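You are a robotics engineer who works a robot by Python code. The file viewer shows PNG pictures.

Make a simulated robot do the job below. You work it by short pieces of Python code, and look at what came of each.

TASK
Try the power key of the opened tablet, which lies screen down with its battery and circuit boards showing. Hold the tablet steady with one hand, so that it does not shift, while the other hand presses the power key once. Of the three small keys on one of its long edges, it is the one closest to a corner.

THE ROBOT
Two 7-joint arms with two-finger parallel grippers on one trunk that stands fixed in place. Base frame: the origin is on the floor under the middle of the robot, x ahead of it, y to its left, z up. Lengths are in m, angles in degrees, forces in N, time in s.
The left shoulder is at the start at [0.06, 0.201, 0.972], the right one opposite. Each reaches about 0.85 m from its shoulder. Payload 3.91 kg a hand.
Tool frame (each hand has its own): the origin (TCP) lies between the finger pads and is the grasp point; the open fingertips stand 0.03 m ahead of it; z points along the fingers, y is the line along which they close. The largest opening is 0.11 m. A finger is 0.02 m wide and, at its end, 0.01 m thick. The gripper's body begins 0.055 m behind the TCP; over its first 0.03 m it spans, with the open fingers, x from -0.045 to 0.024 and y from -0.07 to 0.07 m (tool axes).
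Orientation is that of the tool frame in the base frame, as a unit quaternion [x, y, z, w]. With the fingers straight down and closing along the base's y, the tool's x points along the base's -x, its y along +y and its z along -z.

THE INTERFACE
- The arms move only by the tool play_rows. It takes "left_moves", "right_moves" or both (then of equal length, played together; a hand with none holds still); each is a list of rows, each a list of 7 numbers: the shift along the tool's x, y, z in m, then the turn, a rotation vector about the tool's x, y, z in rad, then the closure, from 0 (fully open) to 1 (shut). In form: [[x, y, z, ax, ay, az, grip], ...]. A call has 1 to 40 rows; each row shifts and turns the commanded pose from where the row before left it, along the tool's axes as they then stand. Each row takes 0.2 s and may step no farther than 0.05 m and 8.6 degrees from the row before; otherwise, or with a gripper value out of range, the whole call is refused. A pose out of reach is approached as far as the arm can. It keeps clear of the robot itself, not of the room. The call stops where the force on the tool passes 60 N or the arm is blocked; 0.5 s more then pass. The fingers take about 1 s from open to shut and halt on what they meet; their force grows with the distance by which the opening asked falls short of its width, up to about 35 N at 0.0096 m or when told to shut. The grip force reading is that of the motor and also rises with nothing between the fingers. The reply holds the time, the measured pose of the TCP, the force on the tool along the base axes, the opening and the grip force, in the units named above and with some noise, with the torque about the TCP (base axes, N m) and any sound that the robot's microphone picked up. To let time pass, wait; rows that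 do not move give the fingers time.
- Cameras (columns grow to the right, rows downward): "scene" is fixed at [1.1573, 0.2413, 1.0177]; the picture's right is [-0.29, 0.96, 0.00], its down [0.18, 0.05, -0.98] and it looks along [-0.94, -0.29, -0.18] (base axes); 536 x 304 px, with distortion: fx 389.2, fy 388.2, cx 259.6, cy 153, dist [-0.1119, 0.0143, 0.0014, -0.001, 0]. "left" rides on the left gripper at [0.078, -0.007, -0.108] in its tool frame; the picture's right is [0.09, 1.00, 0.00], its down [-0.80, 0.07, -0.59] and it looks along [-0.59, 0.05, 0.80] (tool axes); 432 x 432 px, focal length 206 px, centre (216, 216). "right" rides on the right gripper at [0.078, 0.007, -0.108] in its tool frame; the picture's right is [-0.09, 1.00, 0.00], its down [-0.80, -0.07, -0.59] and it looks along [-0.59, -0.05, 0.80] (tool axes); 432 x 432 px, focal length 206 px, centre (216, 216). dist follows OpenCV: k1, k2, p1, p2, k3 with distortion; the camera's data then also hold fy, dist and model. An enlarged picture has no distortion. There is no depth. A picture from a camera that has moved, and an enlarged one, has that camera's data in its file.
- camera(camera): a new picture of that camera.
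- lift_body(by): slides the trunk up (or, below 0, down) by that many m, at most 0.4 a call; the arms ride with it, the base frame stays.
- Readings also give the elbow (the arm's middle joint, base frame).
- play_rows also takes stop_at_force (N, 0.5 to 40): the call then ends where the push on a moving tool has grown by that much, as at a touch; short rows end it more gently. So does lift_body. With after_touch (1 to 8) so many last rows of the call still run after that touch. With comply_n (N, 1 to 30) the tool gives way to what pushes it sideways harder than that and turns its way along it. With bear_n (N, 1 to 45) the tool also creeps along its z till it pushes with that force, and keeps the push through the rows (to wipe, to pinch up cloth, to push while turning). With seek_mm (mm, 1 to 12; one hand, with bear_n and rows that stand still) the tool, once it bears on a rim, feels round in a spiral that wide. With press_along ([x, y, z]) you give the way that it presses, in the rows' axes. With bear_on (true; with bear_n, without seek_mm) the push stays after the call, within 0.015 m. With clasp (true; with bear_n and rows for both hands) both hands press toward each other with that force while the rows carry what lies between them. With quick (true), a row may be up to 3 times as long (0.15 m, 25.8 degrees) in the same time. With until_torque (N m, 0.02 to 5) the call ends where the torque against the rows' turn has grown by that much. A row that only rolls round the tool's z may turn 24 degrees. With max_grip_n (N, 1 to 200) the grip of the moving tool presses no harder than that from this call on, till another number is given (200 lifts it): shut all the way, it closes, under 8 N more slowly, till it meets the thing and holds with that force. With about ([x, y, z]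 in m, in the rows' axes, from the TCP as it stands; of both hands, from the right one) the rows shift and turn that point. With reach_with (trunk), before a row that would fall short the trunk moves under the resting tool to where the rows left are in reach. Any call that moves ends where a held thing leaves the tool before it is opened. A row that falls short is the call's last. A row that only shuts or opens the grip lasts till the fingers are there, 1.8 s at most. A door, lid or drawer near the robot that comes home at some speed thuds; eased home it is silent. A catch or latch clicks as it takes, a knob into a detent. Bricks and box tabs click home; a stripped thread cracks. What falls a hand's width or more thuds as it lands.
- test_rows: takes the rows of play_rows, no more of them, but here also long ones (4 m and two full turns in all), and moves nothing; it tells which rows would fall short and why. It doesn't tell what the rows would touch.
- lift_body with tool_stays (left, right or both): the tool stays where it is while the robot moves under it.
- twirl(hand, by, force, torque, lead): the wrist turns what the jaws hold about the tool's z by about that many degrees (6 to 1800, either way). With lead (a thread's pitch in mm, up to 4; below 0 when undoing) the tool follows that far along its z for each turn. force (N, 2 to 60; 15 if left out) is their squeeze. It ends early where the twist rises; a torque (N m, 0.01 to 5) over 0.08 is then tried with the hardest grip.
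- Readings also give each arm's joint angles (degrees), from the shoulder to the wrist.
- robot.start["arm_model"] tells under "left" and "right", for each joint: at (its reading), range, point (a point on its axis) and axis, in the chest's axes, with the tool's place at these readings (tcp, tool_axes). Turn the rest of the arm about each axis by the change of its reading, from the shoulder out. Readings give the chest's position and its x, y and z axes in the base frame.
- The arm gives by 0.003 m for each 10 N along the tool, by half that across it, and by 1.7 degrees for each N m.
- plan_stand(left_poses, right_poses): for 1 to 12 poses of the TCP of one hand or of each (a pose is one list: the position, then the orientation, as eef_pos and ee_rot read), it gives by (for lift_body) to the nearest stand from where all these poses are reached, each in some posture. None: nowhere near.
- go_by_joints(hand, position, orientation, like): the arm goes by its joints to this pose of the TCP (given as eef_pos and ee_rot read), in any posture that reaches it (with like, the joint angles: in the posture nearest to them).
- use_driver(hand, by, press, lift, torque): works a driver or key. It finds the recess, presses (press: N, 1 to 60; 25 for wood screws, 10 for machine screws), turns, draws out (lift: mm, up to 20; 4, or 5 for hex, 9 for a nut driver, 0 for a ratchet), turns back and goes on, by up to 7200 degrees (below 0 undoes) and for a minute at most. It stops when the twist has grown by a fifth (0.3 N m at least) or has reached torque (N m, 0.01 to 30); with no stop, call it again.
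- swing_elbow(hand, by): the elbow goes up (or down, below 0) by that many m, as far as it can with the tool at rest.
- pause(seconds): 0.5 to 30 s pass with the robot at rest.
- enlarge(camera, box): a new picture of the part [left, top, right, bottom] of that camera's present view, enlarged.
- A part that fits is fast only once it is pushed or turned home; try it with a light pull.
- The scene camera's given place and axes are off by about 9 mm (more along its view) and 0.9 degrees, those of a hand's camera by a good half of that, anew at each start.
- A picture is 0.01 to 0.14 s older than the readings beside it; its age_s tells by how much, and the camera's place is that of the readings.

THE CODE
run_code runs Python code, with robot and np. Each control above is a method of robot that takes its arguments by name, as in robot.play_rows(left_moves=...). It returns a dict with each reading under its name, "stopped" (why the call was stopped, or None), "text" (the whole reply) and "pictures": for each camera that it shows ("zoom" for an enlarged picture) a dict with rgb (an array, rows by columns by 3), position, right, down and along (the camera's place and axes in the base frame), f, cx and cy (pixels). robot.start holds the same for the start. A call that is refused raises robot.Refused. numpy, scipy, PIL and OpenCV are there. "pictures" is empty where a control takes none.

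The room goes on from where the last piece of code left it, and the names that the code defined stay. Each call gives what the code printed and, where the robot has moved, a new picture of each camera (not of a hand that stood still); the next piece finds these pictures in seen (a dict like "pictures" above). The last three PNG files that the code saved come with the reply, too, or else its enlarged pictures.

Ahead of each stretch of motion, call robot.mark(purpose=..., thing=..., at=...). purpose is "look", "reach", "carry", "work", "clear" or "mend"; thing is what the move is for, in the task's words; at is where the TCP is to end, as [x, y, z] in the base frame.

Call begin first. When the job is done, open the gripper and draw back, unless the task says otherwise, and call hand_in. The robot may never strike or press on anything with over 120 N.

Request:
begin()

```text
The code runs in /workdir/runs/start0.
time: 0.0
left_eef_pos: [0.511, 0.2336, 0.9423]
left_ee_rot: [0.0, 1.0, 0.0, 0.0]
left_ft_force: [-0.3, -0.6, -0.1]
left_moment: [0.01, -0.01, 0.0]
left_width: 0.11
left_gripper_force: 0.1
left_joint angles: [-4.6, 28.6, -1.2, 84.1, -20.8, 69.8, 11.1]
left_elbow: [0.2214, 0.2913, 1.2513]
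right_eef_pos: [0.475, -0.1971, 0.9602]
right_ee_rot: [-0.001, 1.0, 0.0, -0.001]
right_ft_force: [0.3, -0.1, 1.0]
right_moment: [-0.05, 0.01, 0.0]
right_width: 0.1104
right_gripper_force: 0.1
right_joint angles: [-22.7, 24.3, -17.8, 91.0, -13.7, 68.5, 11.6]
right_elbow: [0.1872, -0.2566, 1.2818]
trunk travel left (down, up): [-0.416, 0.174]
chest position: [0.002, -0.0009, 0.9719]
chest axes: [[1.0, 0.0, -0.002], [0.0, 1.0, -0.0001], [0.002, 0.0001, 1.0]]
at 0 s; pictures: scene, right, left
```

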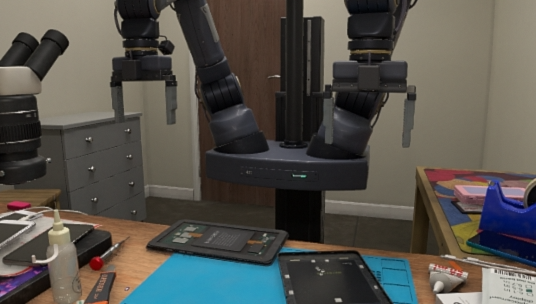

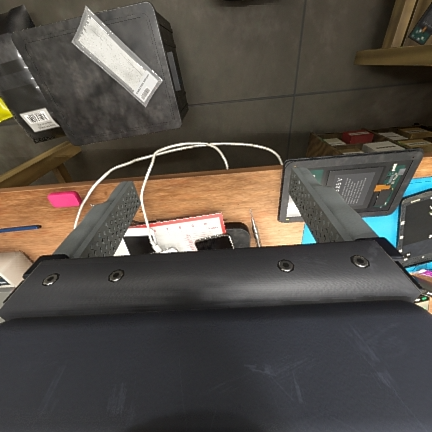

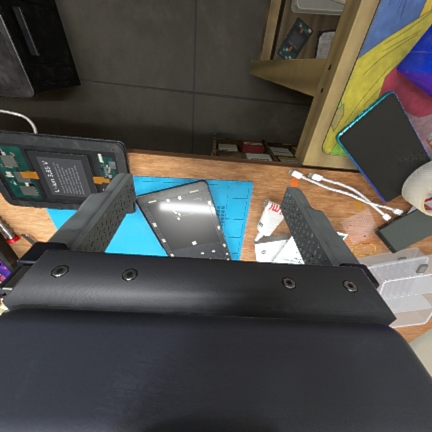

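```python
import json
from PIL import Image
print(robot.start.keys())
for k,p in robot.start['pictures'].items():
    print(k,{a:(b if a!='rgb' else b.shape) for a,b in p.items()})
r1=robot.enlarge(camera='scene',box=[135,195,305,290])
r2=robot.enlarge(camera='right',box=[270,120,432,250])
r3=robot.enlarge(camera='left',box=[0,110,150,230])
for r in (r1,r2,r3):
    p=r['pictures']['zoom']
    print({a:(b if a!='rgb' else b.shape) for a,b in p.items()})
print(r1['text'])
```

```text
dict_keys(['stopped', 'text', 'time', 'left_eef_pos', 'left_ee_rot', 'left_ft_force', 'left_moment', 'left_width', 'left_gripper_force', 'left_joint angles', 'left_elbow', 'right_eef_pos', 'right_ee_rot', 'right_ft_force', 'right_moment', 'right_width', 'right_gripper_force', 'right_joint angles', 'right_elbow', 'trunk travel left (down, up)', 'chest position', 'chest axes', 'pictures', 'arm_model'])
scene {'position': array([1.1573, 0.2413, 1.0177]), 'right': array([-0.291 ,  0.9567,  0.    ]), 'down': array([ 0.1765,  0.0537, -0.9828]), 'along': array([-0.9403, -0.286 , -0.1845]), 'f': 389.2, 'cx': 259.6, 'cy': 153.0, 'fy': 388.2, 'dist': array([-0.1119,  0.0143,  0.0014, -0.001 ,  0.    ]), 'model': 'radial', 'age_s': 0.049, 'rgb': (304, 536, 3)}
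right {'position': array([ 0.3969, -0.1928,  1.0677]), 'right': array([ 8.860e-02,  9.961e-01, -1.000e-04]), 'down': array([ 0.8015, -0.0712,  0.5937]), 'along': array([ 0.5914, -0.0527, -0.8046]), 'f': 206.5, 'cx': 216.0, 'cy': 216.0, 'age_s': 0.032, 'rgb': (432, 432, 3)}
left {'position': array([0.4336, 0.2293, 1.0492]), 'right': array([-8.830e-02,  9.961e-01,  9.000e-04]), 'down': array([0.801 , 0.0704, 0.5946]), 'along': array([ 0.5922,  0.0532, -0.804 ]), 'f': 206.5, 'cx': 216.0, 'cy': 216.0, 'age_s': 0.037, 'rgb': (432, 432, 3)}
{'position': array([1.1573, 0.2413, 1.0177]), 'right': array([-0.291 ,  0.9567,  0.    ]), 'down': array([ 0.1765,  0.0537, -0.9828]), 'along': array([-0.9403, -0.286 , -0.1845]), 'f': 1200.2, 'cx': 393.5, 'cy': -128.8, 'age_s': 0.049, 'rgb': (306, 536, 3)}
{'position': array([ 0.3969, -0.1928,  1.0677]), 'right': array([ 8.860e-02,  9.961e-01, -1.000e-04]), 'down': array([ 0.8015, -0.0712,  0.5937]), 'along': array([ 0.5914, -0.0527, -0.8046]), 'f': 550.6, 'cx': -144.0, 'cy': 298.7, 'age_s': 0.032, 'rgb': (432, 432, 3)}
{'position': array([0.4336, 0.2293, 1.0492]), 'right': array([-8.830e-02,  9.961e-01,  9.000e-04]), 'down': array([0.801 , 0.0704, 0.5946]), 'along': array([ 0.5922,  0.0532, -0.804 ]), 'f': 594.7, 'cx': 622.1, 'cy': 348.5, 'age_s': 0.037, 'rgb': (432, 432, 3)}
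3.08 times; it has an f, cx and cy of its own
at 0 s; pictures: 002_zoom.png, 003_zoom.png, 004_zoom.png
```

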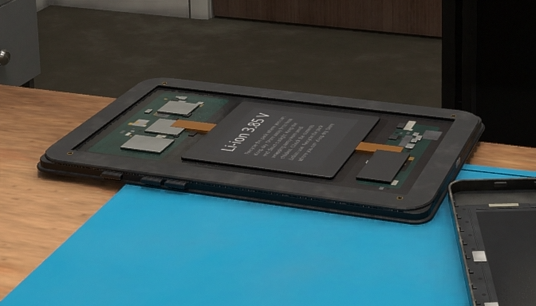

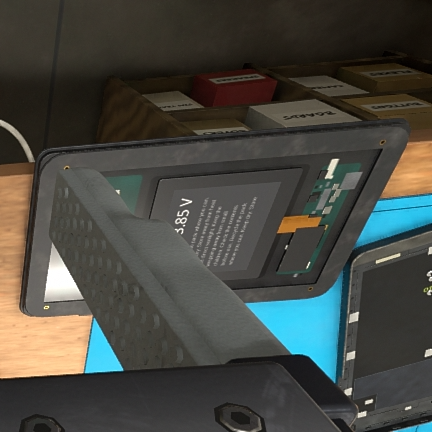

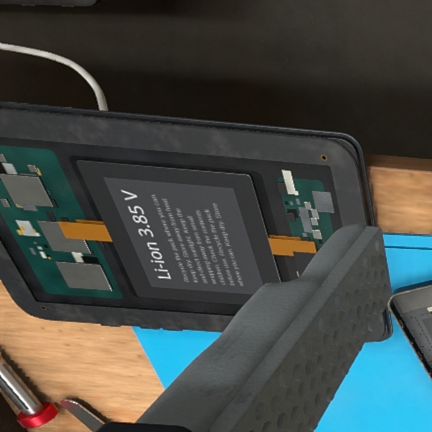

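```python
def zoom(cam,box,name=None,scale=2):
    r=robot.enlarge(camera=cam,box=box)
    p=r['pictures']['zoom']
    if name:
        im=Image.fromarray(p['rgb']); im=im.resize((im.width*scale,im.height*scale),Image.BICUBIC)
        a=(np.clip((np.asarray(im)/255.)**0.65,0,1)*255).astype(np.uint8)
        Image.fromarray(a).save(name)
    return p
zs1=zoom('scene',[140,215,230,266],'zs1.png')
zs2=zoom('scene',[210,215,300,266],'zs2.png')
zl1=zoom('left',[0,160,72,232],'zl1.png')
for p in (zs1,zs2,zl1): print(p['f'],p['cx'],p['cy'],p['rgb'].shape)
```

```text
2244.7 704.8 -359.3 (306, 536, 3)
2287.3 294.9 -366.1 (306, 536, 3)
1238.9 1296.0 336.0 (432, 432, 3)
at 0 s; pictures: zs1.png, zs2.png, zl1.png
```

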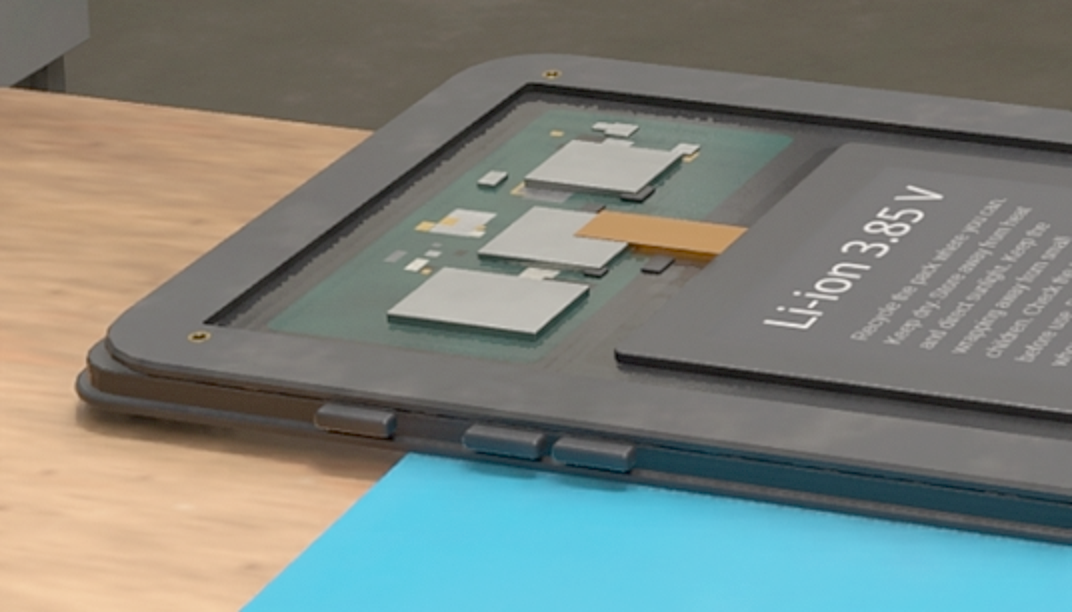

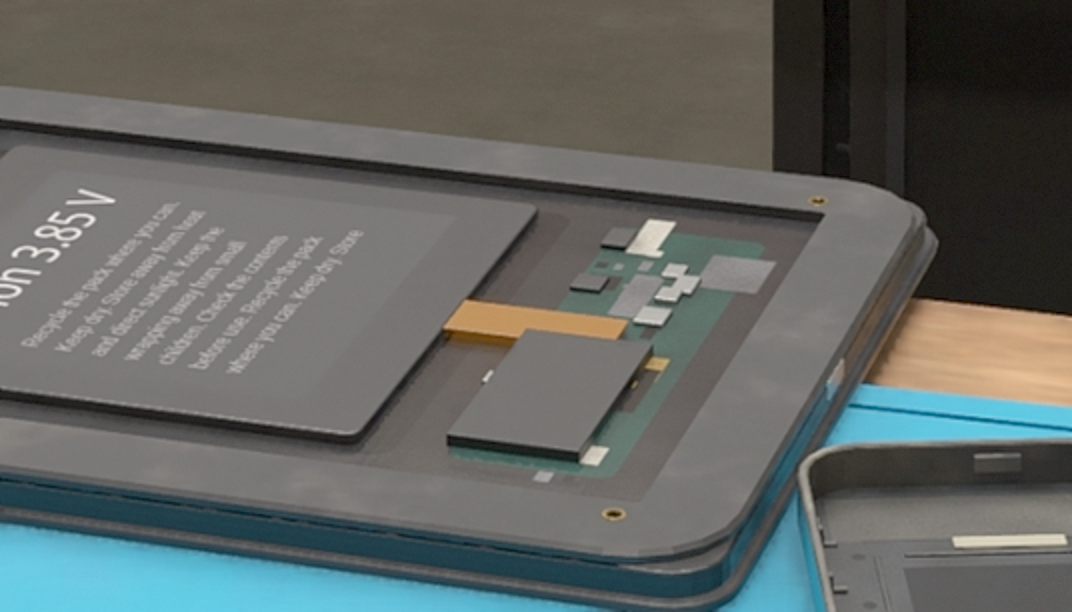

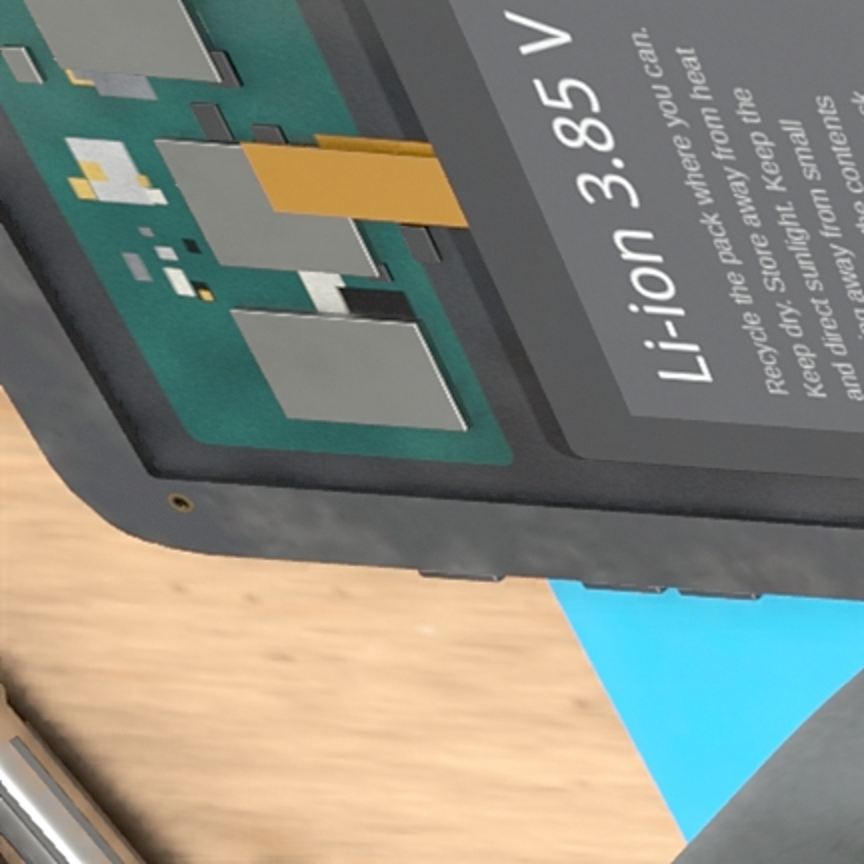

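```python
zr1=zoom('right',[272,152,344,224],'zr1.png')
zr2=zoom('right',[358,146,430,218],'zr2.png')
zl2=zoom('left',[70,130,142,202],'zl2.png')
for p in (zr1,zr2,zl2): print(p['f'],p['cx'],p['cy'],p['rgb'].shape)
```

```text
1238.9 -336.0 384.0 (432, 432, 3)
1238.9 -852.0 420.0 (432, 432, 3)
1238.9 876.0 516.0 (432, 432, 3)
at 0 s; pictures: zr1.png, zr2.png, zl2.png
```

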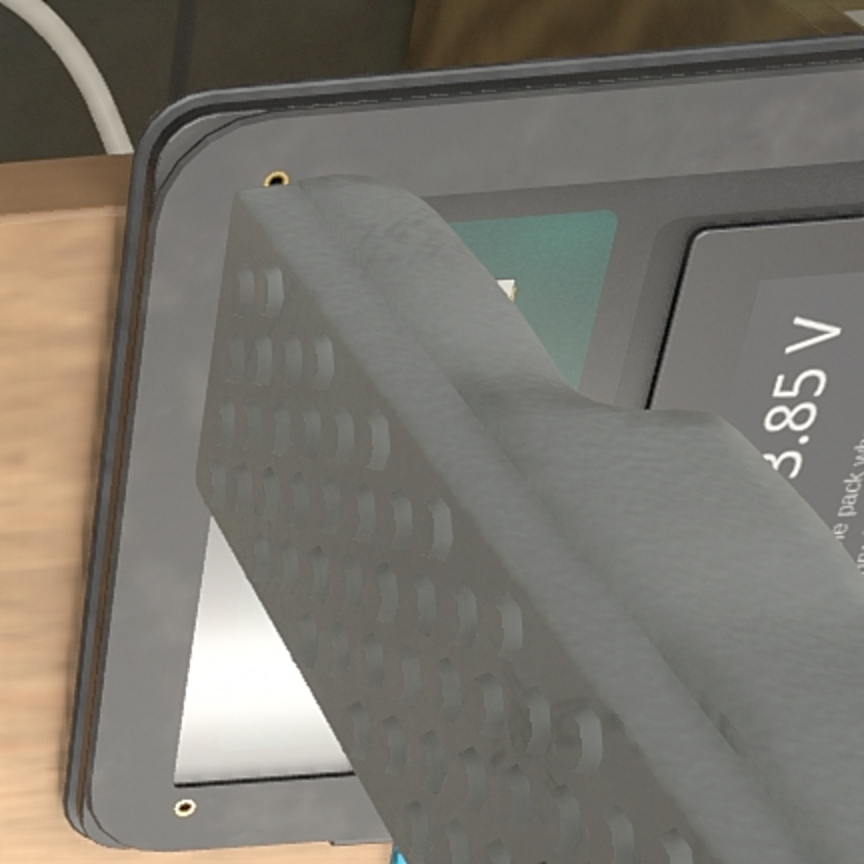

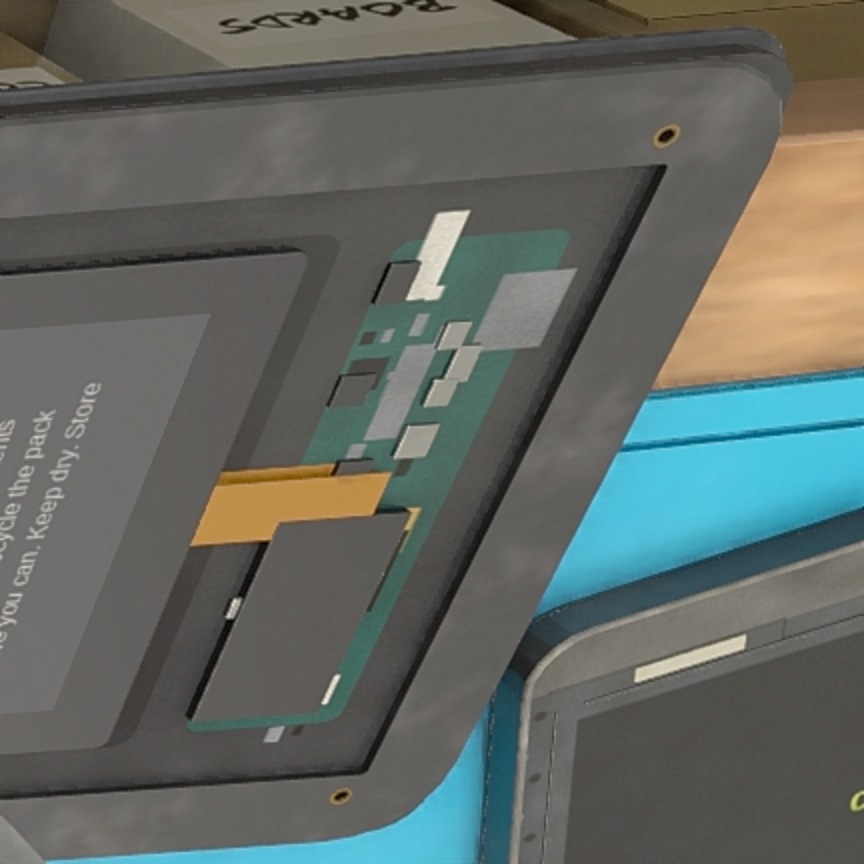

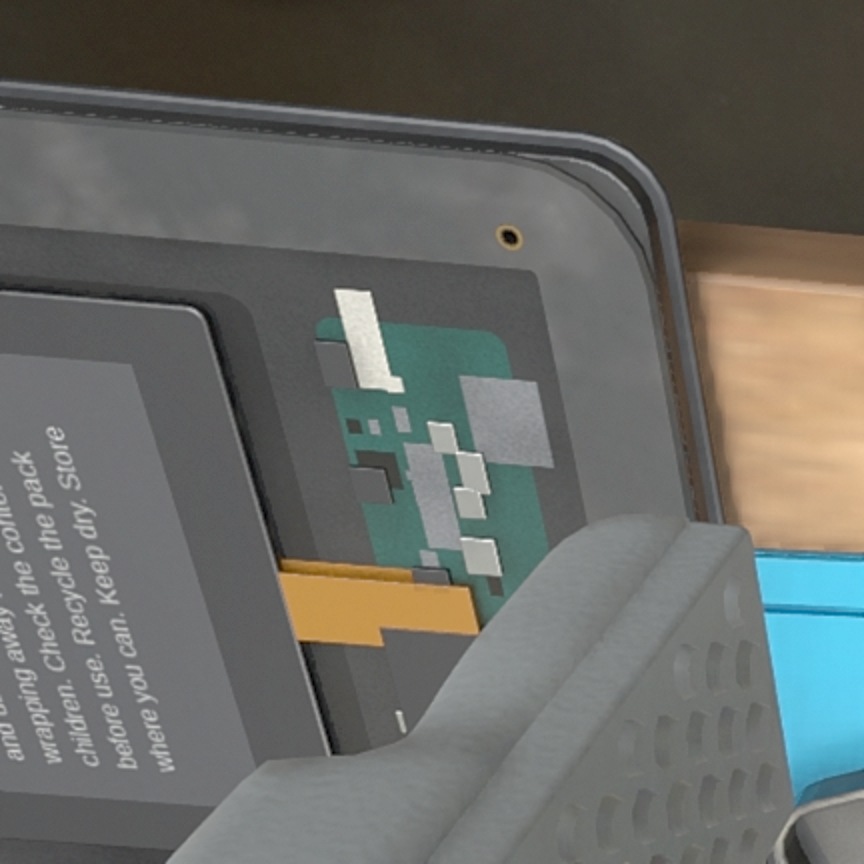

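```python
np.set_printoptions(precision=4,suppress=True,linewidth=150)
def ray(p,u,v,s=2):
    u=u/s; v=v/s
    d=np.array(p['along'])+np.array(p['right'])*(u-p['cx'])/p['f']+np.array(p['down'])*(v-p['cy'])/p['f']
    return np.array(p['position']),d/np.linalg.norm(d)
def tri(rays):
    A=np.zeros((3,3));b=np.zeros(3)
    for o,d in rays:
        M=np.eye(3)-np.outer(d,d);A+=M;b+=M@o
    x=np.linalg.solve(A,b)
    return x,[round(1000*np.linalg.norm(np.cross(x-o,d)),1) for o,d in rays]
def onz(r,z):
    o,d=r; return o+d*(z-o[2])/d[2]
obs={'A':[(zs1,198,337),(zl1,180,502),(zr1,184.5,807)],
'B':[(zs1,551,74),(zr1,276,180)],
'C':[(zs2,818,201),(zl2,509,237),(zr2,666,135.5)],
'D':[(zs2,613,514),(zr2,341,796)]}
for k,o in obs.items():
    print(k,tri([ray(*x) for x in o]))
    if len(o)==3: print('  hands',tri([ray(*x) for x in o[1:]]))
zs3=zoom('scene',[100,75,190,130],'zs3.png')
zs4=zoom('scene',[320,100,420,156],'zs4.png')
zs5=zoom('scene',[0,190,200,304],'zs5.png')
```

```text
A (array([ 0.6459, -0.0845,  0.76  ]), [np.float64(4.7), np.float64(0.9), np.float64(5.3)])
  hands (array([ 0.6423, -0.0812,  0.7631]), [np.float64(1.8), np.float64(1.8)])
B (array([ 0.5406, -0.0851,  0.7605]), [np.float64(5.0), np.float64(5.0)])
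C (array([0.5411, 0.0929, 0.7615]), [np.float64(4.2), np.float64(2.3), np.float64(4.7)])
  hands (array([0.5397, 0.0953, 0.7637]), [np.float64(2.6), np.float64(2.6)])
D (array([0.6427, 0.0922, 0.7603]), [np.float64(4.7), np.float64(4.7)])
at 0 s; pictures: zs3.png, zs4.png, zs5.png
```

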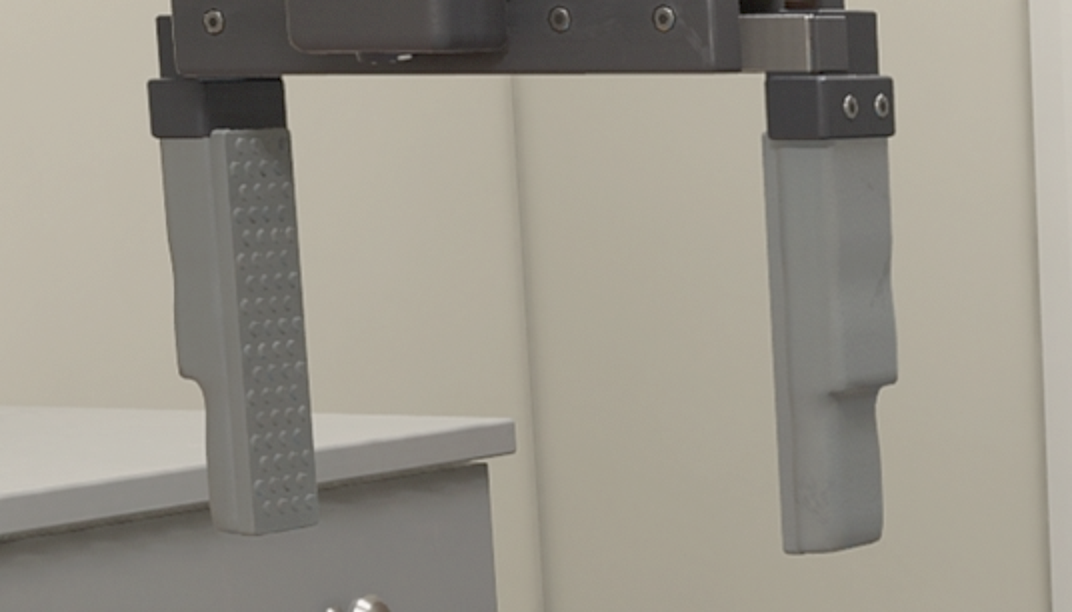

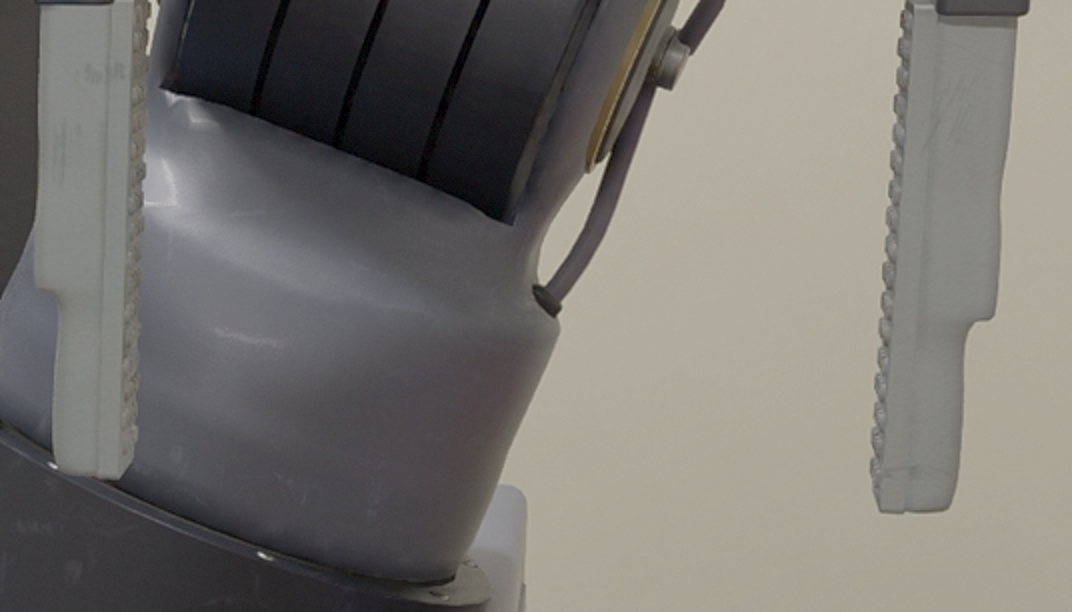

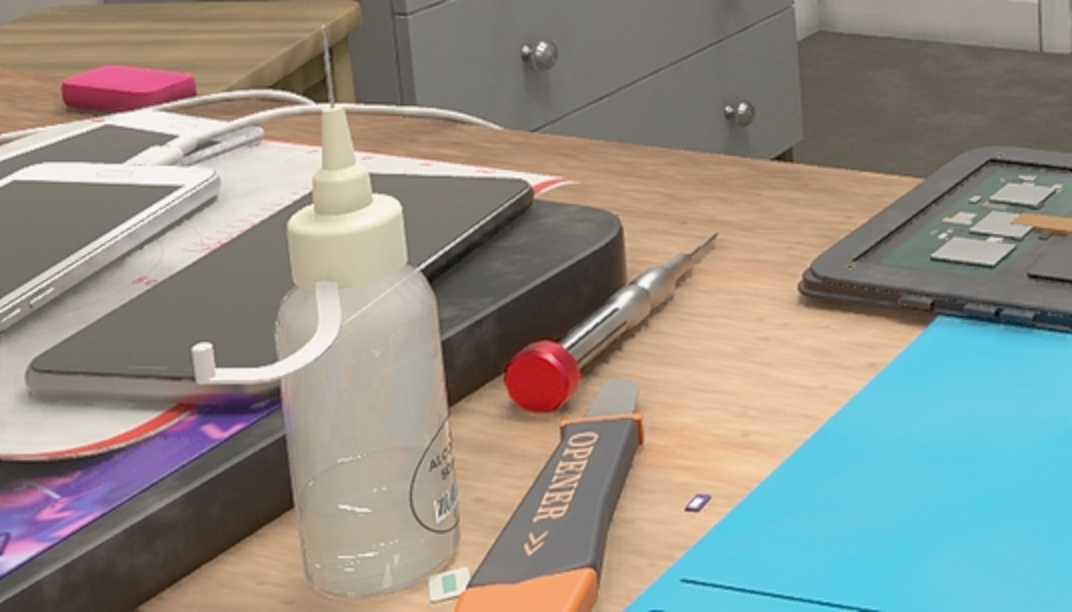

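```python
zr3=zoom('right',[88,166,160,238],'zr3.png')
zl3=zoom('left',[88,160,160,232],'zl3.png')
zl4=zoom('left',[262,166,334,238],'zl4.png')
print(json.dumps(robot.start['arm_model'],default=lambda a:np.asarray(a).tolist()))
```

```text
{"left": {"at": [-4.59, 28.59, -1.24, 84.07, -20.75, 69.83, 11.14], "range": [[-129.0, 129.0], [-84.0, 118.0], [-147.0, 147.0], [2.0, 152.0], [-164.0, 164.0], [-115.0, 115.0], [-172.0, 172.0]], "point": [[0.0583, 0.1461, -0.1508], [0.058, 0.2013, 0.0004], [0.1062, 0.2282, 0.0854], [0.2187, 0.2909, 0.2839], [0.3107, 0.2728, 0.2498], [0.5064, 0.2343, 0.1773], [0.5066, 0.2343, 0.1073]], "axis": [[-0.0019, 0.3428, 0.9394], [0.0807, 0.9364, -0.3415], [-0.4753, -0.265, -0.839], [0.0618, 0.9412, -0.3323], [-0.9221, 0.1812, 0.3419], [0.1931, 0.9812, 0.0007], [-0.0032, -0.0001, 1.0]], "slides": [false, false, false, false, false, false, false], "tcp": [0.507, 0.2343, -0.0277], "tool_axes": [[-1.0, -0.0001, -0.0032], [-0.0001, 1.0, 0.0001], [0.0032, 0.0001, -1.0]]}, "right": {"at": [-22.69, 24.31, -17.81, 90.98, -13.65, 68.49, 11.56], "range": [[-129.0, 129.0], [-84.0, 118.0], [-147.0, 147.0], [2.0, 152.0], [-164.0, 164.0], [-115.0, 115.0], [-172.0, 172.0]], "point": [[0.0583, -0.1463, -0.1509], [0.058, -0.2015, 0.0003], [0.0964, -0.2181, 0.0927], [0.1858, -0.2568, 0.3083], [0.2769, -0.2381, 0.272], [0.4705, -0.1985, 0.1948], [0.4707, -0.1985, 0.1248]], "axis": [[0.0019, 0.343, -0.9393], [-0.3865, 0.8666, 0.3157], [0.3779, -0.1634, 0.9113], [-0.1106, 0.9693, 0.2197], [0.9126, 0.1866, -0.3638], [-0.2004, 0.9797, -0.0002], [0.003, 0.0004, -1.0]], "slides": [false, false, false, false, false, false, false], "tcp": [0.4711, -0.1985, -0.0102], "tool_axes": [[-1.0, 0.0, -0.003], [0.0, 1.0, 0.0004], [0.003, 0.0004, -1.0]]}}
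at 0 s; pictures: zr3.png, zl3.png, zl4.png
```

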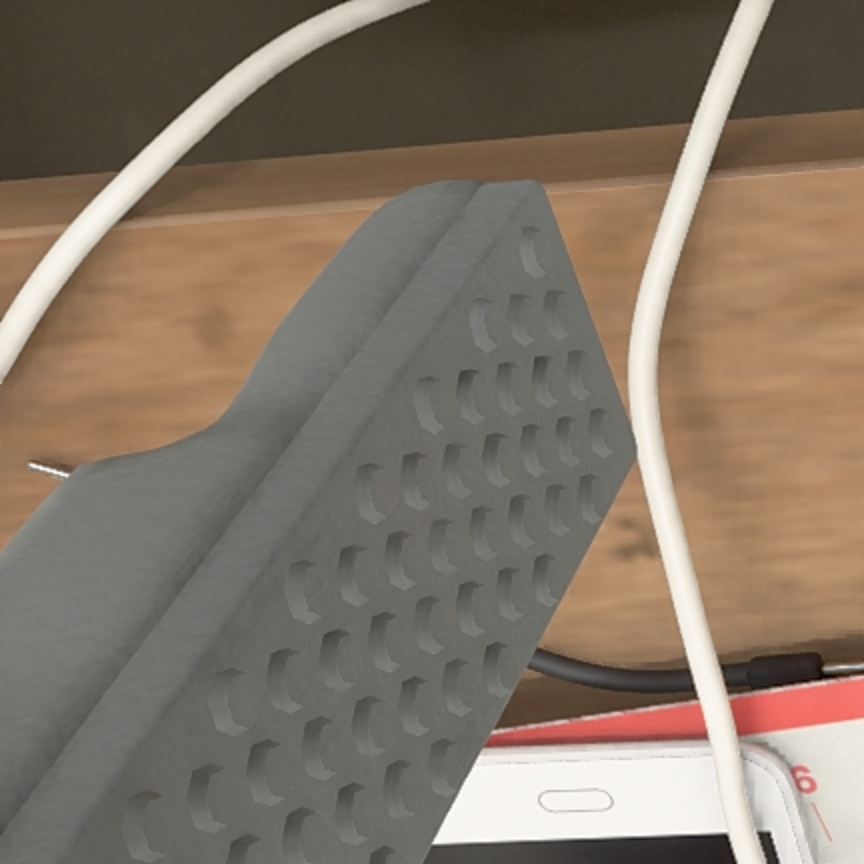

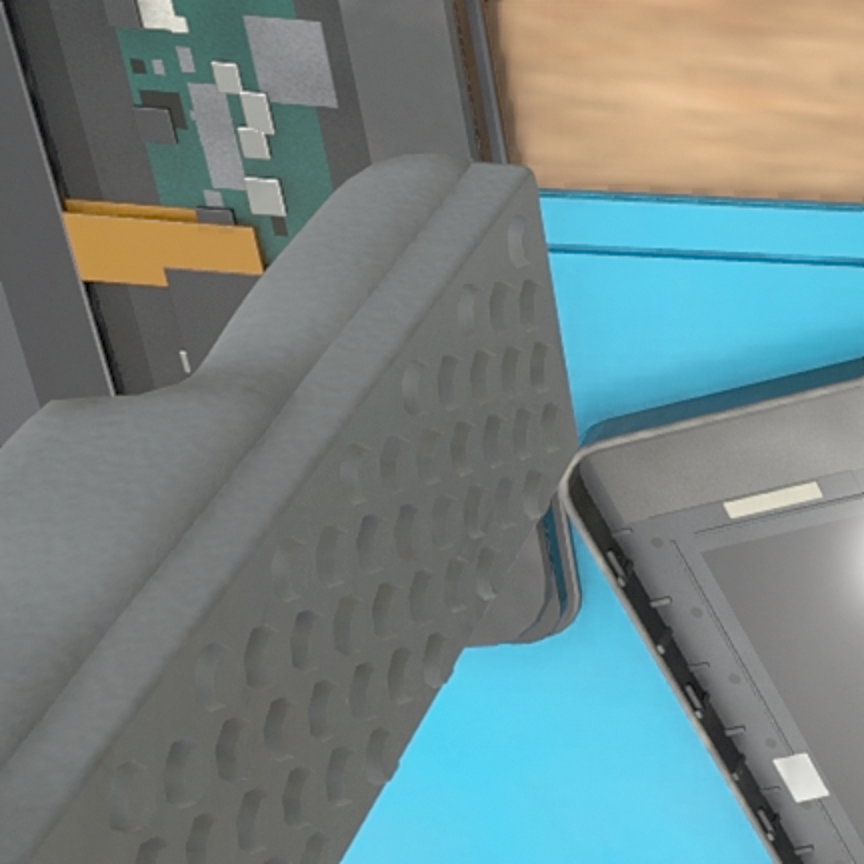

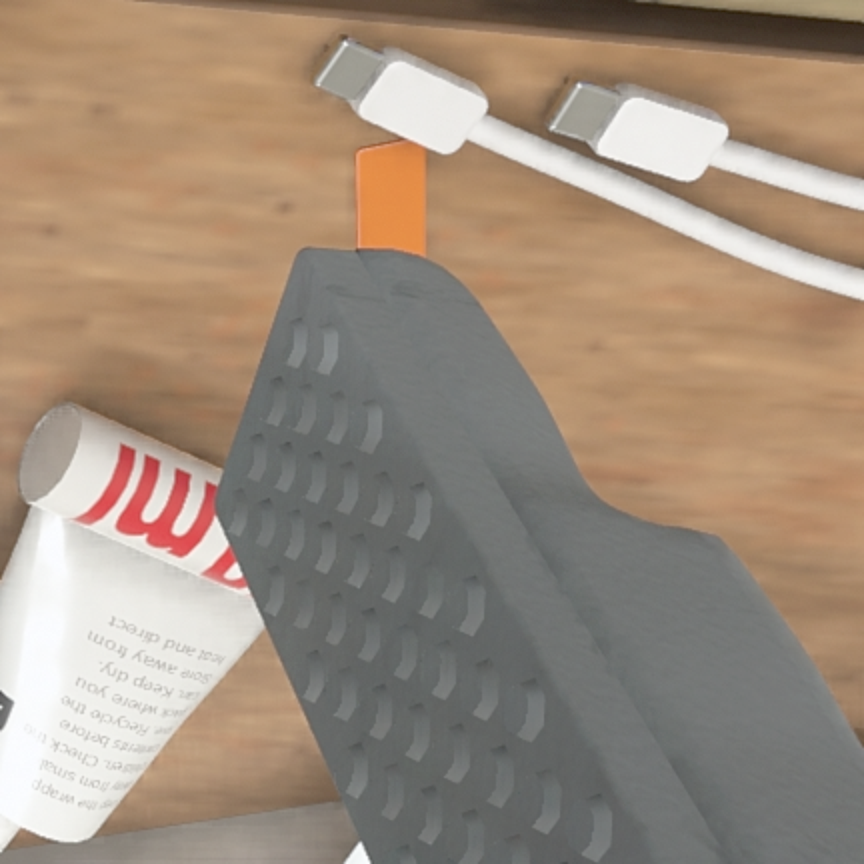

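```python
from scipy.spatial.transform import Rotation as Ro
from scipy.optimize import least_squares
S=robot.start
for p in (zs1,zs2,zs3,zs4,zs5): p['cam']='scene'
for p in (zl1,zl2,zl3,zl4): p['cam']='left'
for p in (zr1,zr2,zr3): p['cam']='right'
CI={'scene':0,'left':1,'right':2}
def cpose(p,C):
    c=C[CI[p['cam']]]
    R=np.stack([p['right'],p['down'],p['along']],1)
    return np.array(p['position'])+R@c[:3], R@Ro.from_rotvec(c[3:]).as_matrix()
def proj(p,X,C,s=2):
    o,R=cpose(p,C); q=R.T@(np.asarray(X)-o)
    return np.array([p['cx']+p['f']*q[0]/q[2],p['cy']+p['f']*q[1]/q[2]])*s,q[2]
def cray(p,u,v,s=2):
    o,R=cpose(p,CC); d=R@np.array([(u/s-p['cx'])/p['f'],(v/s-p['cy'])/p['f'],1]); return o,d/np.linalg.norm(d)
def hp(r,h): return (np.array(r[h+'_eef_pos']),Ro.from_quat(r[h+'_ee_rot']).as_matrix(),r[h+'_width'])
L0=hp(S,'left');R0=hp(S,'right')
# finger observations: pose, sx, sy, picture,u,v, sigma (m)
fobs=[(R0,-1,-1,zs3,254,534,.0006),(R0,1,-1,zs3,318,524,.0006),(R0,-1,1,zs3,785,553,.0006),
(L0,-1,-1,zs4,122,479,.0006),(L0,-1,1,zs4,880,512,.0006),
(R0,1,1,zr1,236,190,.0004),(R0,-1,1,zr1,195,482,.0004),(R0,1,-1,zr3,540,180,.0004),(R0,-1,-1,zr3,637,452,.0004),
(L0,1,-1,zl3,531,166,.0004),(L0,-1,-1,zl3,580,452,.0006),(L0,1,1,zl4,299,247,.0004),(L0,-1,1,zl4,214,508,.0004)]
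ext={'e1':[(zs1,537,331),(zl1,467,428)],'e2':[(zs1,388,313),(zl1,287,417)],'e3':[(zs1,588,284),(zl1,414,321)],'e4':[(zs1,444,268),(zl1,232,310)],
'w':[(zs2,676,221),(zl2,371,291),(zr2,470,210)],'g1':[(zs2,776,262),(zl2,536,380),(zr2,577,268)],'g2':[(zs2,757,294),(zl2,553,467),(zr2,540,346)]}
sg={'A':(1,-1),'B':(-1,-1),'C':(-1,1),'D':(1,1)}
def solve():
    global CC,TB,FG,EX
    names=list(ext)
    def res(x):
        C=x[:18].reshape(3,6);t=x[18:24];f=x[24:27];E=x[27:].reshape(-1,3)
        r=[]
        r+=list(C[0,:3]/[.005,.005,.008])+list(C[0,3:]/.009)
        for i in (1,2): r+=list(C[i,:3]/.0035)+list(C[i,3:]/.006)
        r+=list((f-[.01,.0005,.03])/[.0007,.0007,.0005])
        def add(p,X,u,v,s):
            q,z=proj(p,X,C); r.extend((q-[u,v])/2/p['f']*z/s)
        Rz=Ro.from_rotvec([0,0,t[3]])
        for k,o in obs.items():
            X=t[:3]+Rz.apply([sg[k][0]*t[4],sg[k][1]*t[5],0])
            for p,u,v in o: add(p,X,u,v,.0003)
        for k,X in zip(names,E):
            for p,u,v in ext[k]: add(p,X,u,v,.0004)
        for (P,R,w),sx,sy,p,u,v,s in fobs:
            add(p,P+R@np.array([sx*f[0],sy*(w/2+f[1]),f[2]]),u,v,s)
        return np.array(r)
    x0=np.r_[np.zeros(18),.592,.005,.761,0,.052,.088,.01,0,.03,np.concatenate([tri([ray(*o) for o in ext[k]])[0] for k in names])]
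    s=least_squares(res,x0,x_scale=.001)
    x=s.x;CC=x[:18].reshape(3,6);TB=x[18:24];FG=x[24:27];EX=dict(zip(names,x[27:].reshape(-1,3)))
    sd=np.sqrt(np.diag(np.linalg.inv(s.jac.T@s.jac)))
    print('cost',s.cost,len(s.fun),'max',np.abs(s.fun).max());print(CC);print('tablet',TB,'sd',sd[18:24]);print('finger',FG);print(EX)
    return s
s=solve()
zt=TB[2]
print('top edge far (left cam)',onz(cray(zl1,300,561),zt),onz(cray(zl1,800,598),zt))
print('inner far',onz(cray(zl1,158,477),zt),onz(cray(zr2,367,772),zt))
print('inner near',onz(cray(zl2,537,270),zt),onz(cray(zr2,666,165),zt))
print('top edge near',onz(cray(zl2,300,138),zt),onz(cray(zr1,600,88),zt))
print('key ends',tri([cray(zs1,318,414),cray(zl1,421,574)]),tri([cray(zs1,388,421),cray(zl1,502,581)]))
print('vol ends',tri([cray(zs1,465,436),cray(zl1,583,586)]),tri([cray(zs1,628,456),cray(zl1,760,599)]))
print('mat edge near',onz(cray(zl2,800,553),zt-.009),onz(cray(zr2,750,381),zt-.009),onz(cray(zs2,960,395),zt-.009))
print('table edge',onz(cray(zl2,800,282),zt-.011),onz(cray(zr2,820,140),zt-.011),onz(cray(zs2,1000,307),zt-.011),onz(cray(zr1,60,213),zt-.011),onz(cray(zs1,200,110),zt-.011))
print('mat side',onz(cray(zl1,552,582),zt-.009),onz(cray(zl1,686,840),zt-.009),onz(cray(zs1,408,455),zt-.009),onz(cray(zs1,242,610),zt-.009))
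```

```text
cost 9.080350480583878 101 max 1.946780672989645
[[ 0.0078 -0.0011  0.0105 -0.0046  0.0012  0.0035]
 [ 0.0009 -0.0015  0.0024 -0.0018  0.0046 -0.0022]
 [ 0.0059  0.0023  0.0068 -0.0016 -0.0026  0.0007]]
tablet [ 0.5943  0.0096  0.7613 -0.0014  0.0511  0.0876] sd [0.0006 0.0003 0.0006 0.0018 0.0002 0.0001]
finger [0.0097 0.0005 0.0299]
{'e1': array([ 0.6299, -0.035 ,  0.7609]), 'e2': array([ 0.6302, -0.0578,  0.7609]), 'e3': array([ 0.6139, -0.0354,  0.7608]), 'e4': array([ 0.6143, -0.0578,  0.7608]), 'w': array([0.5522, 0.0787, 0.7595]), 'g1': array([0.5617, 0.0959, 0.7594]), 'g2': array([0.5728, 0.0959, 0.7594])}
top edge far (left cam) [ 0.6539 -0.0664  0.7613] [0.6542 0.0001 0.7613]
inner far [ 0.6414 -0.0792  0.7613] [0.6412 0.0992 0.7613]
inner near [0.5471 0.0996 0.7613] [0.5474 0.099  0.7613]
top edge near [0.5341 0.076  0.7613] [ 0.5343 -0.0389  0.7613]
key ends (array([ 0.6568, -0.0533,  0.7585]), [np.float64(0.1), np.float64(0.1)]) (array([ 0.6569, -0.0426,  0.7588]), [np.float64(0.1), np.float64(0.1)])
vol ends (array([ 0.6569, -0.0316,  0.7584]), [np.float64(0.2), np.float64(0.2)]) (array([ 0.657 , -0.0079,  0.7586]), [np.float64(0.1), np.float64(0.1)])
mat edge near [0.5854 0.1219 0.7523] [0.5849 0.1336 0.7523] [0.5815 0.1265 0.7523]
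table edge [0.5501 0.126  0.7503] [0.5509 0.1278 0.7503] [0.5474 0.1249 0.7503] [ 0.5504 -0.1022  0.7503] [ 0.5472 -0.1388  0.7503]
mat side [ 0.6614 -0.0415  0.7523] [ 0.71   -0.04    0.7523] [ 0.6528 -0.0424  0.7523] [ 0.6969 -0.0406  0.7523]
at 0 s; pictures: none, as the robot has not moved
```

```python
def onx(r,x):
    o,d=r; return o+d*(x-o[0])/d[0]
def zavg(cam,box,name,n=4,g=0.55):
    ps=[robot.enlarge(camera=cam,box=box)['pictures']['zoom'] for _ in range(n)]
    a=np.mean([p['rgb'] for p in ps],0)
    im=Image.fromarray((np.clip((a/255)**g,0,1)*255).astype(np.uint8)); im.resize((im.width*2,im.height*2),Image.BICUBIC).save(name)
    p=dict(ps[0]);p['cam']=cam
    for k in ('position','right','down','along'): p[k]=np.mean([q[k] for q in ps],0)
    p['rgb']=a.astype(np.uint8)
    return p
zs6=zavg('scene',[144,234,200,262],'zs6.png')
zl5=zavg('left',[28,192,68,224],'zl5.png')
zr4=zavg('right',[272,200,312,232],'zr4.png')
print('mat corner',tri([cray(zs1,330,528),cray(zl1,620,712)]))
print('bottle base',onz(cray(zs5,385,570),.75),'screwdriver',onz(cray(zs5,543,378),.758),'opener',onz(cray(zs5,620,385),.752))
```

```text
mat corner (array([ 0.6816, -0.0371,  0.7563]), [np.float64(0.0), np.float64(0.0)])
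bottle base [ 0.8103 -0.1053  0.75  ] screwdriver [ 0.7303 -0.125   0.758 ] opener [ 0.7179 -0.1092  0.752 ]
at 0 s; pictures: zs6.png, zl5.png, zr4.png
```

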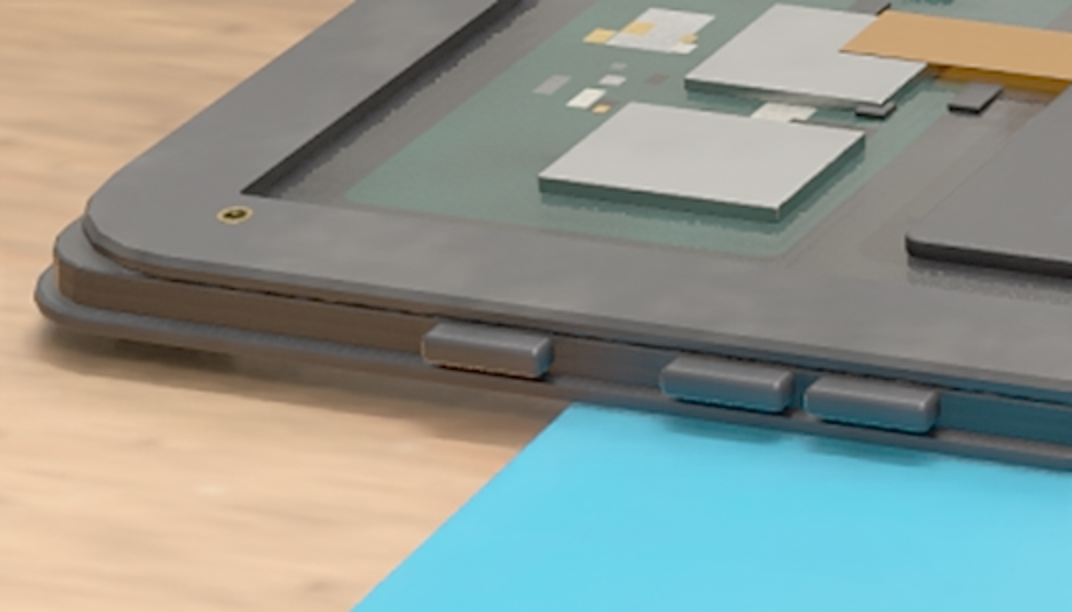

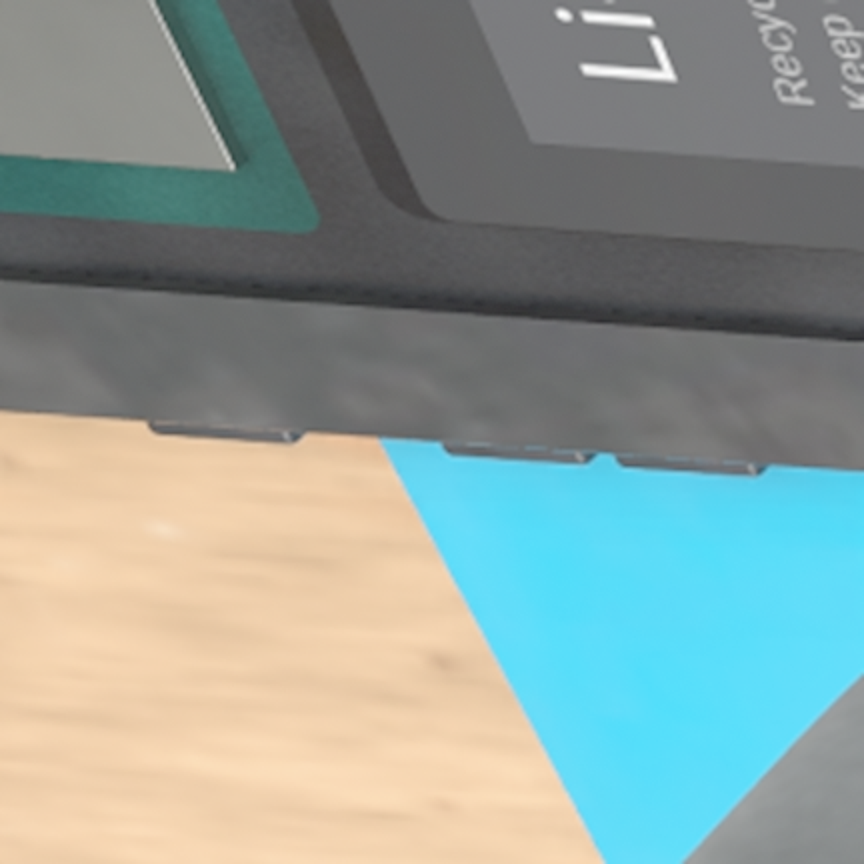

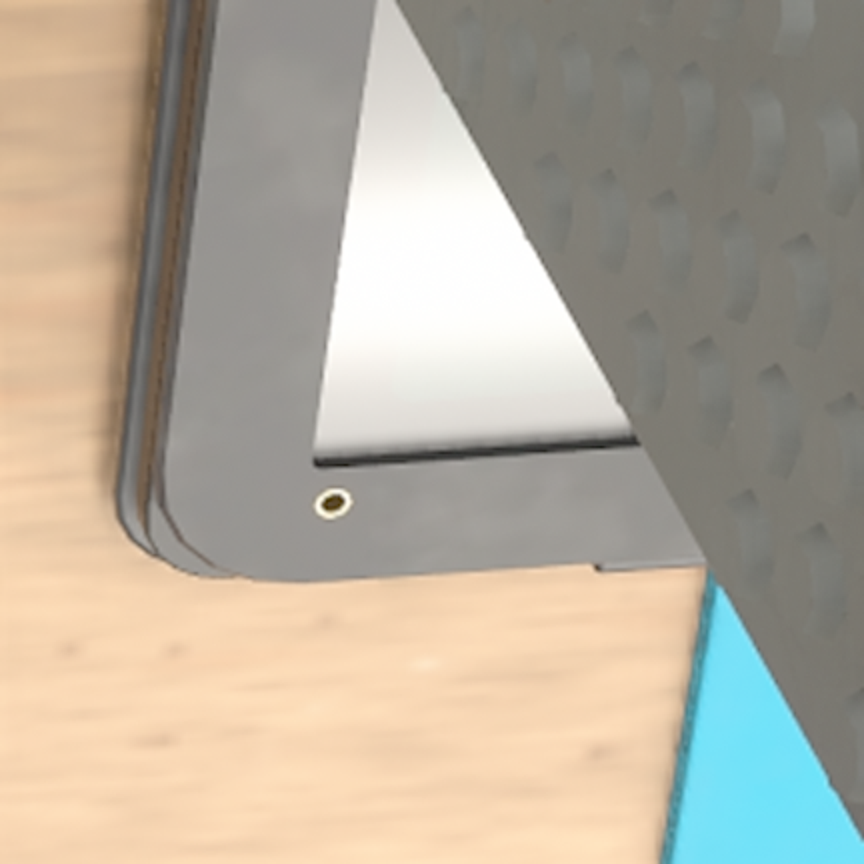

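```python
print('key face top/bot',onx(cray(zs6,483,340),.657),onx(cray(zs6,483,372),.657))
print('key ends',onx(cray(zs6,423,350),.657),onx(cray(zs6,540,360),.657),'vol',onx(cray(zs6,661,385),.657))
print('key root',onx(cray(zs6,495,326),.6542),'top edge',onx(cray(zs6,495,313),.6542),'lip top',onx(cray(zs6,380,350),.6545),'lip bottom',onx(cray(zs6,380,370),.6555))
for z in (.749,.751,.753,.755):
    print(z,'mat side: left',onz(cray(zl5,490,640),z),'scene',onz(cray(zs6,430,538),z),'right top',onz(cray(zr4,697,720),z),'right bottom',onz(cray(zr4,683,720),z))
print('battery corner',tri([cray(zs6,912,238),cray(zl5,430,214)]))
def Rdown(yaw=0,tilt=(0,0,0)):
    return Ro.from_rotvec(np.radians(tilt))*Ro.from_euler('z',yaw,degrees=True)*Ro.from_quat([0,1,0,0])
def rows_along(P0,Q0,poses,grips):
    rows=[];P,Q=np.array(P0),Q0
    for (p,q),g in zip(poses,grips):
        rows.append([*Q.inv().apply(np.array(p)-P),*(Q.inv()*q).as_rotvec(),float(g)]);P,Q=np.array(p),q
    return [[float(v) for v in r] for r in rows]
QL0=Ro.from_quat(S['left_ee_rot']);QR0=Ro.from_quat(S['right_ee_rot'])
for yaw in (-90,90):
  for t in (0,-15,-25):
    Q=Rdown(yaw,(t,0,0)); P=np.array([.594,.06,.763])-Q.apply([0,0,.03])
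    print('L',yaw,t,Q.as_matrix()[:,0],Q.as_matrix()[:,2],robot.test_rows(left_moves=rows_along(L0[0],QL0,[(P,Q)],[.1]))['text'])
for yaw in (0,90):
    Q=Rdown(yaw);P=np.array([.672,-.05,.784])
    print('R',yaw,Q.as_matrix()[:,0],robot.test_rows(right_moves=rows_along(R0[0],QR0,[(P,Q)],[1]))['text'])
zs7=zoom('scene',[290,0,450,150],'zs7.png');zs8=zoom('scene',[70,0,230,130],'zs8.png');zs7['cam']=zs8['cam']='scene'
```

```text
key face top/bot [ 0.657  -0.0478  0.7591] [ 0.657  -0.0479  0.7563]
key ends [ 0.657  -0.0534  0.7575] [ 0.657  -0.0426  0.7581] vol [ 0.657  -0.0317  0.7573]
key root [ 0.6542 -0.0483  0.759 ] top edge [ 0.6542 -0.0482  0.7602] lip top [ 0.6545 -0.0589  0.7556] lip bottom [ 0.6555 -0.0584  0.7544]
0.749 mat side: left [ 0.6839 -0.0441  0.749 ] scene [ 0.6713 -0.0449  0.749 ] right top [ 0.6838 -0.0372  0.749 ] right bottom [ 0.6837 -0.0385  0.749 ]
0.751 mat side: left [ 0.6822 -0.0422  0.751 ] scene [ 0.6749 -0.0427  0.751 ] right top [ 0.682  -0.0382  0.751 ] right bottom [ 0.6819 -0.0395  0.751 ]
0.753 mat side: left [ 0.6806 -0.0404  0.753 ] scene [ 0.6784 -0.0405  0.753 ] right top [ 0.6802 -0.0391  0.753 ] right bottom [ 0.6801 -0.0404  0.753 ]
0.755 mat side: left [ 0.6789 -0.0385  0.755 ] scene [ 0.6819 -0.0384  0.755 ] right top [ 0.6785 -0.0401  0.755 ] right bottom [ 0.6783 -0.0414  0.755 ]
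battery corner (array([ 0.6326, -0.0217,  0.7611]), [np.float64(0.4), np.float64(0.4)])
L -90 0 [-0.  1.  0.] [ 0.  0. -1.] every row is in reach
L -90 -15 [-0.      0.9659 -0.2588] [ 0.     -0.2588 -0.9659] every row is in reach
L -90 -25 [-0.      0.9063 -0.4226] [ 0.     -0.4226 -0.9063] every row is in reach
L 90 0 [-0. -1. -0.] [ 0.  0. -1.] every row is in reach
L 90 -15 [-0.     -0.9659  0.2588] [ 0.     -0.2588 -0.9659] every row is in reach
L 90 -25 [-0.     -0.9063  0.4226] [ 0.     -0.4226 -0.9063] every row is in reach
R 0 [-1.  0.  0.] every row is in reach
R 90 [-0. -1. -0.] every row is in reach
at 0 s; pictures: scene, zs7.png, zs8.png
```

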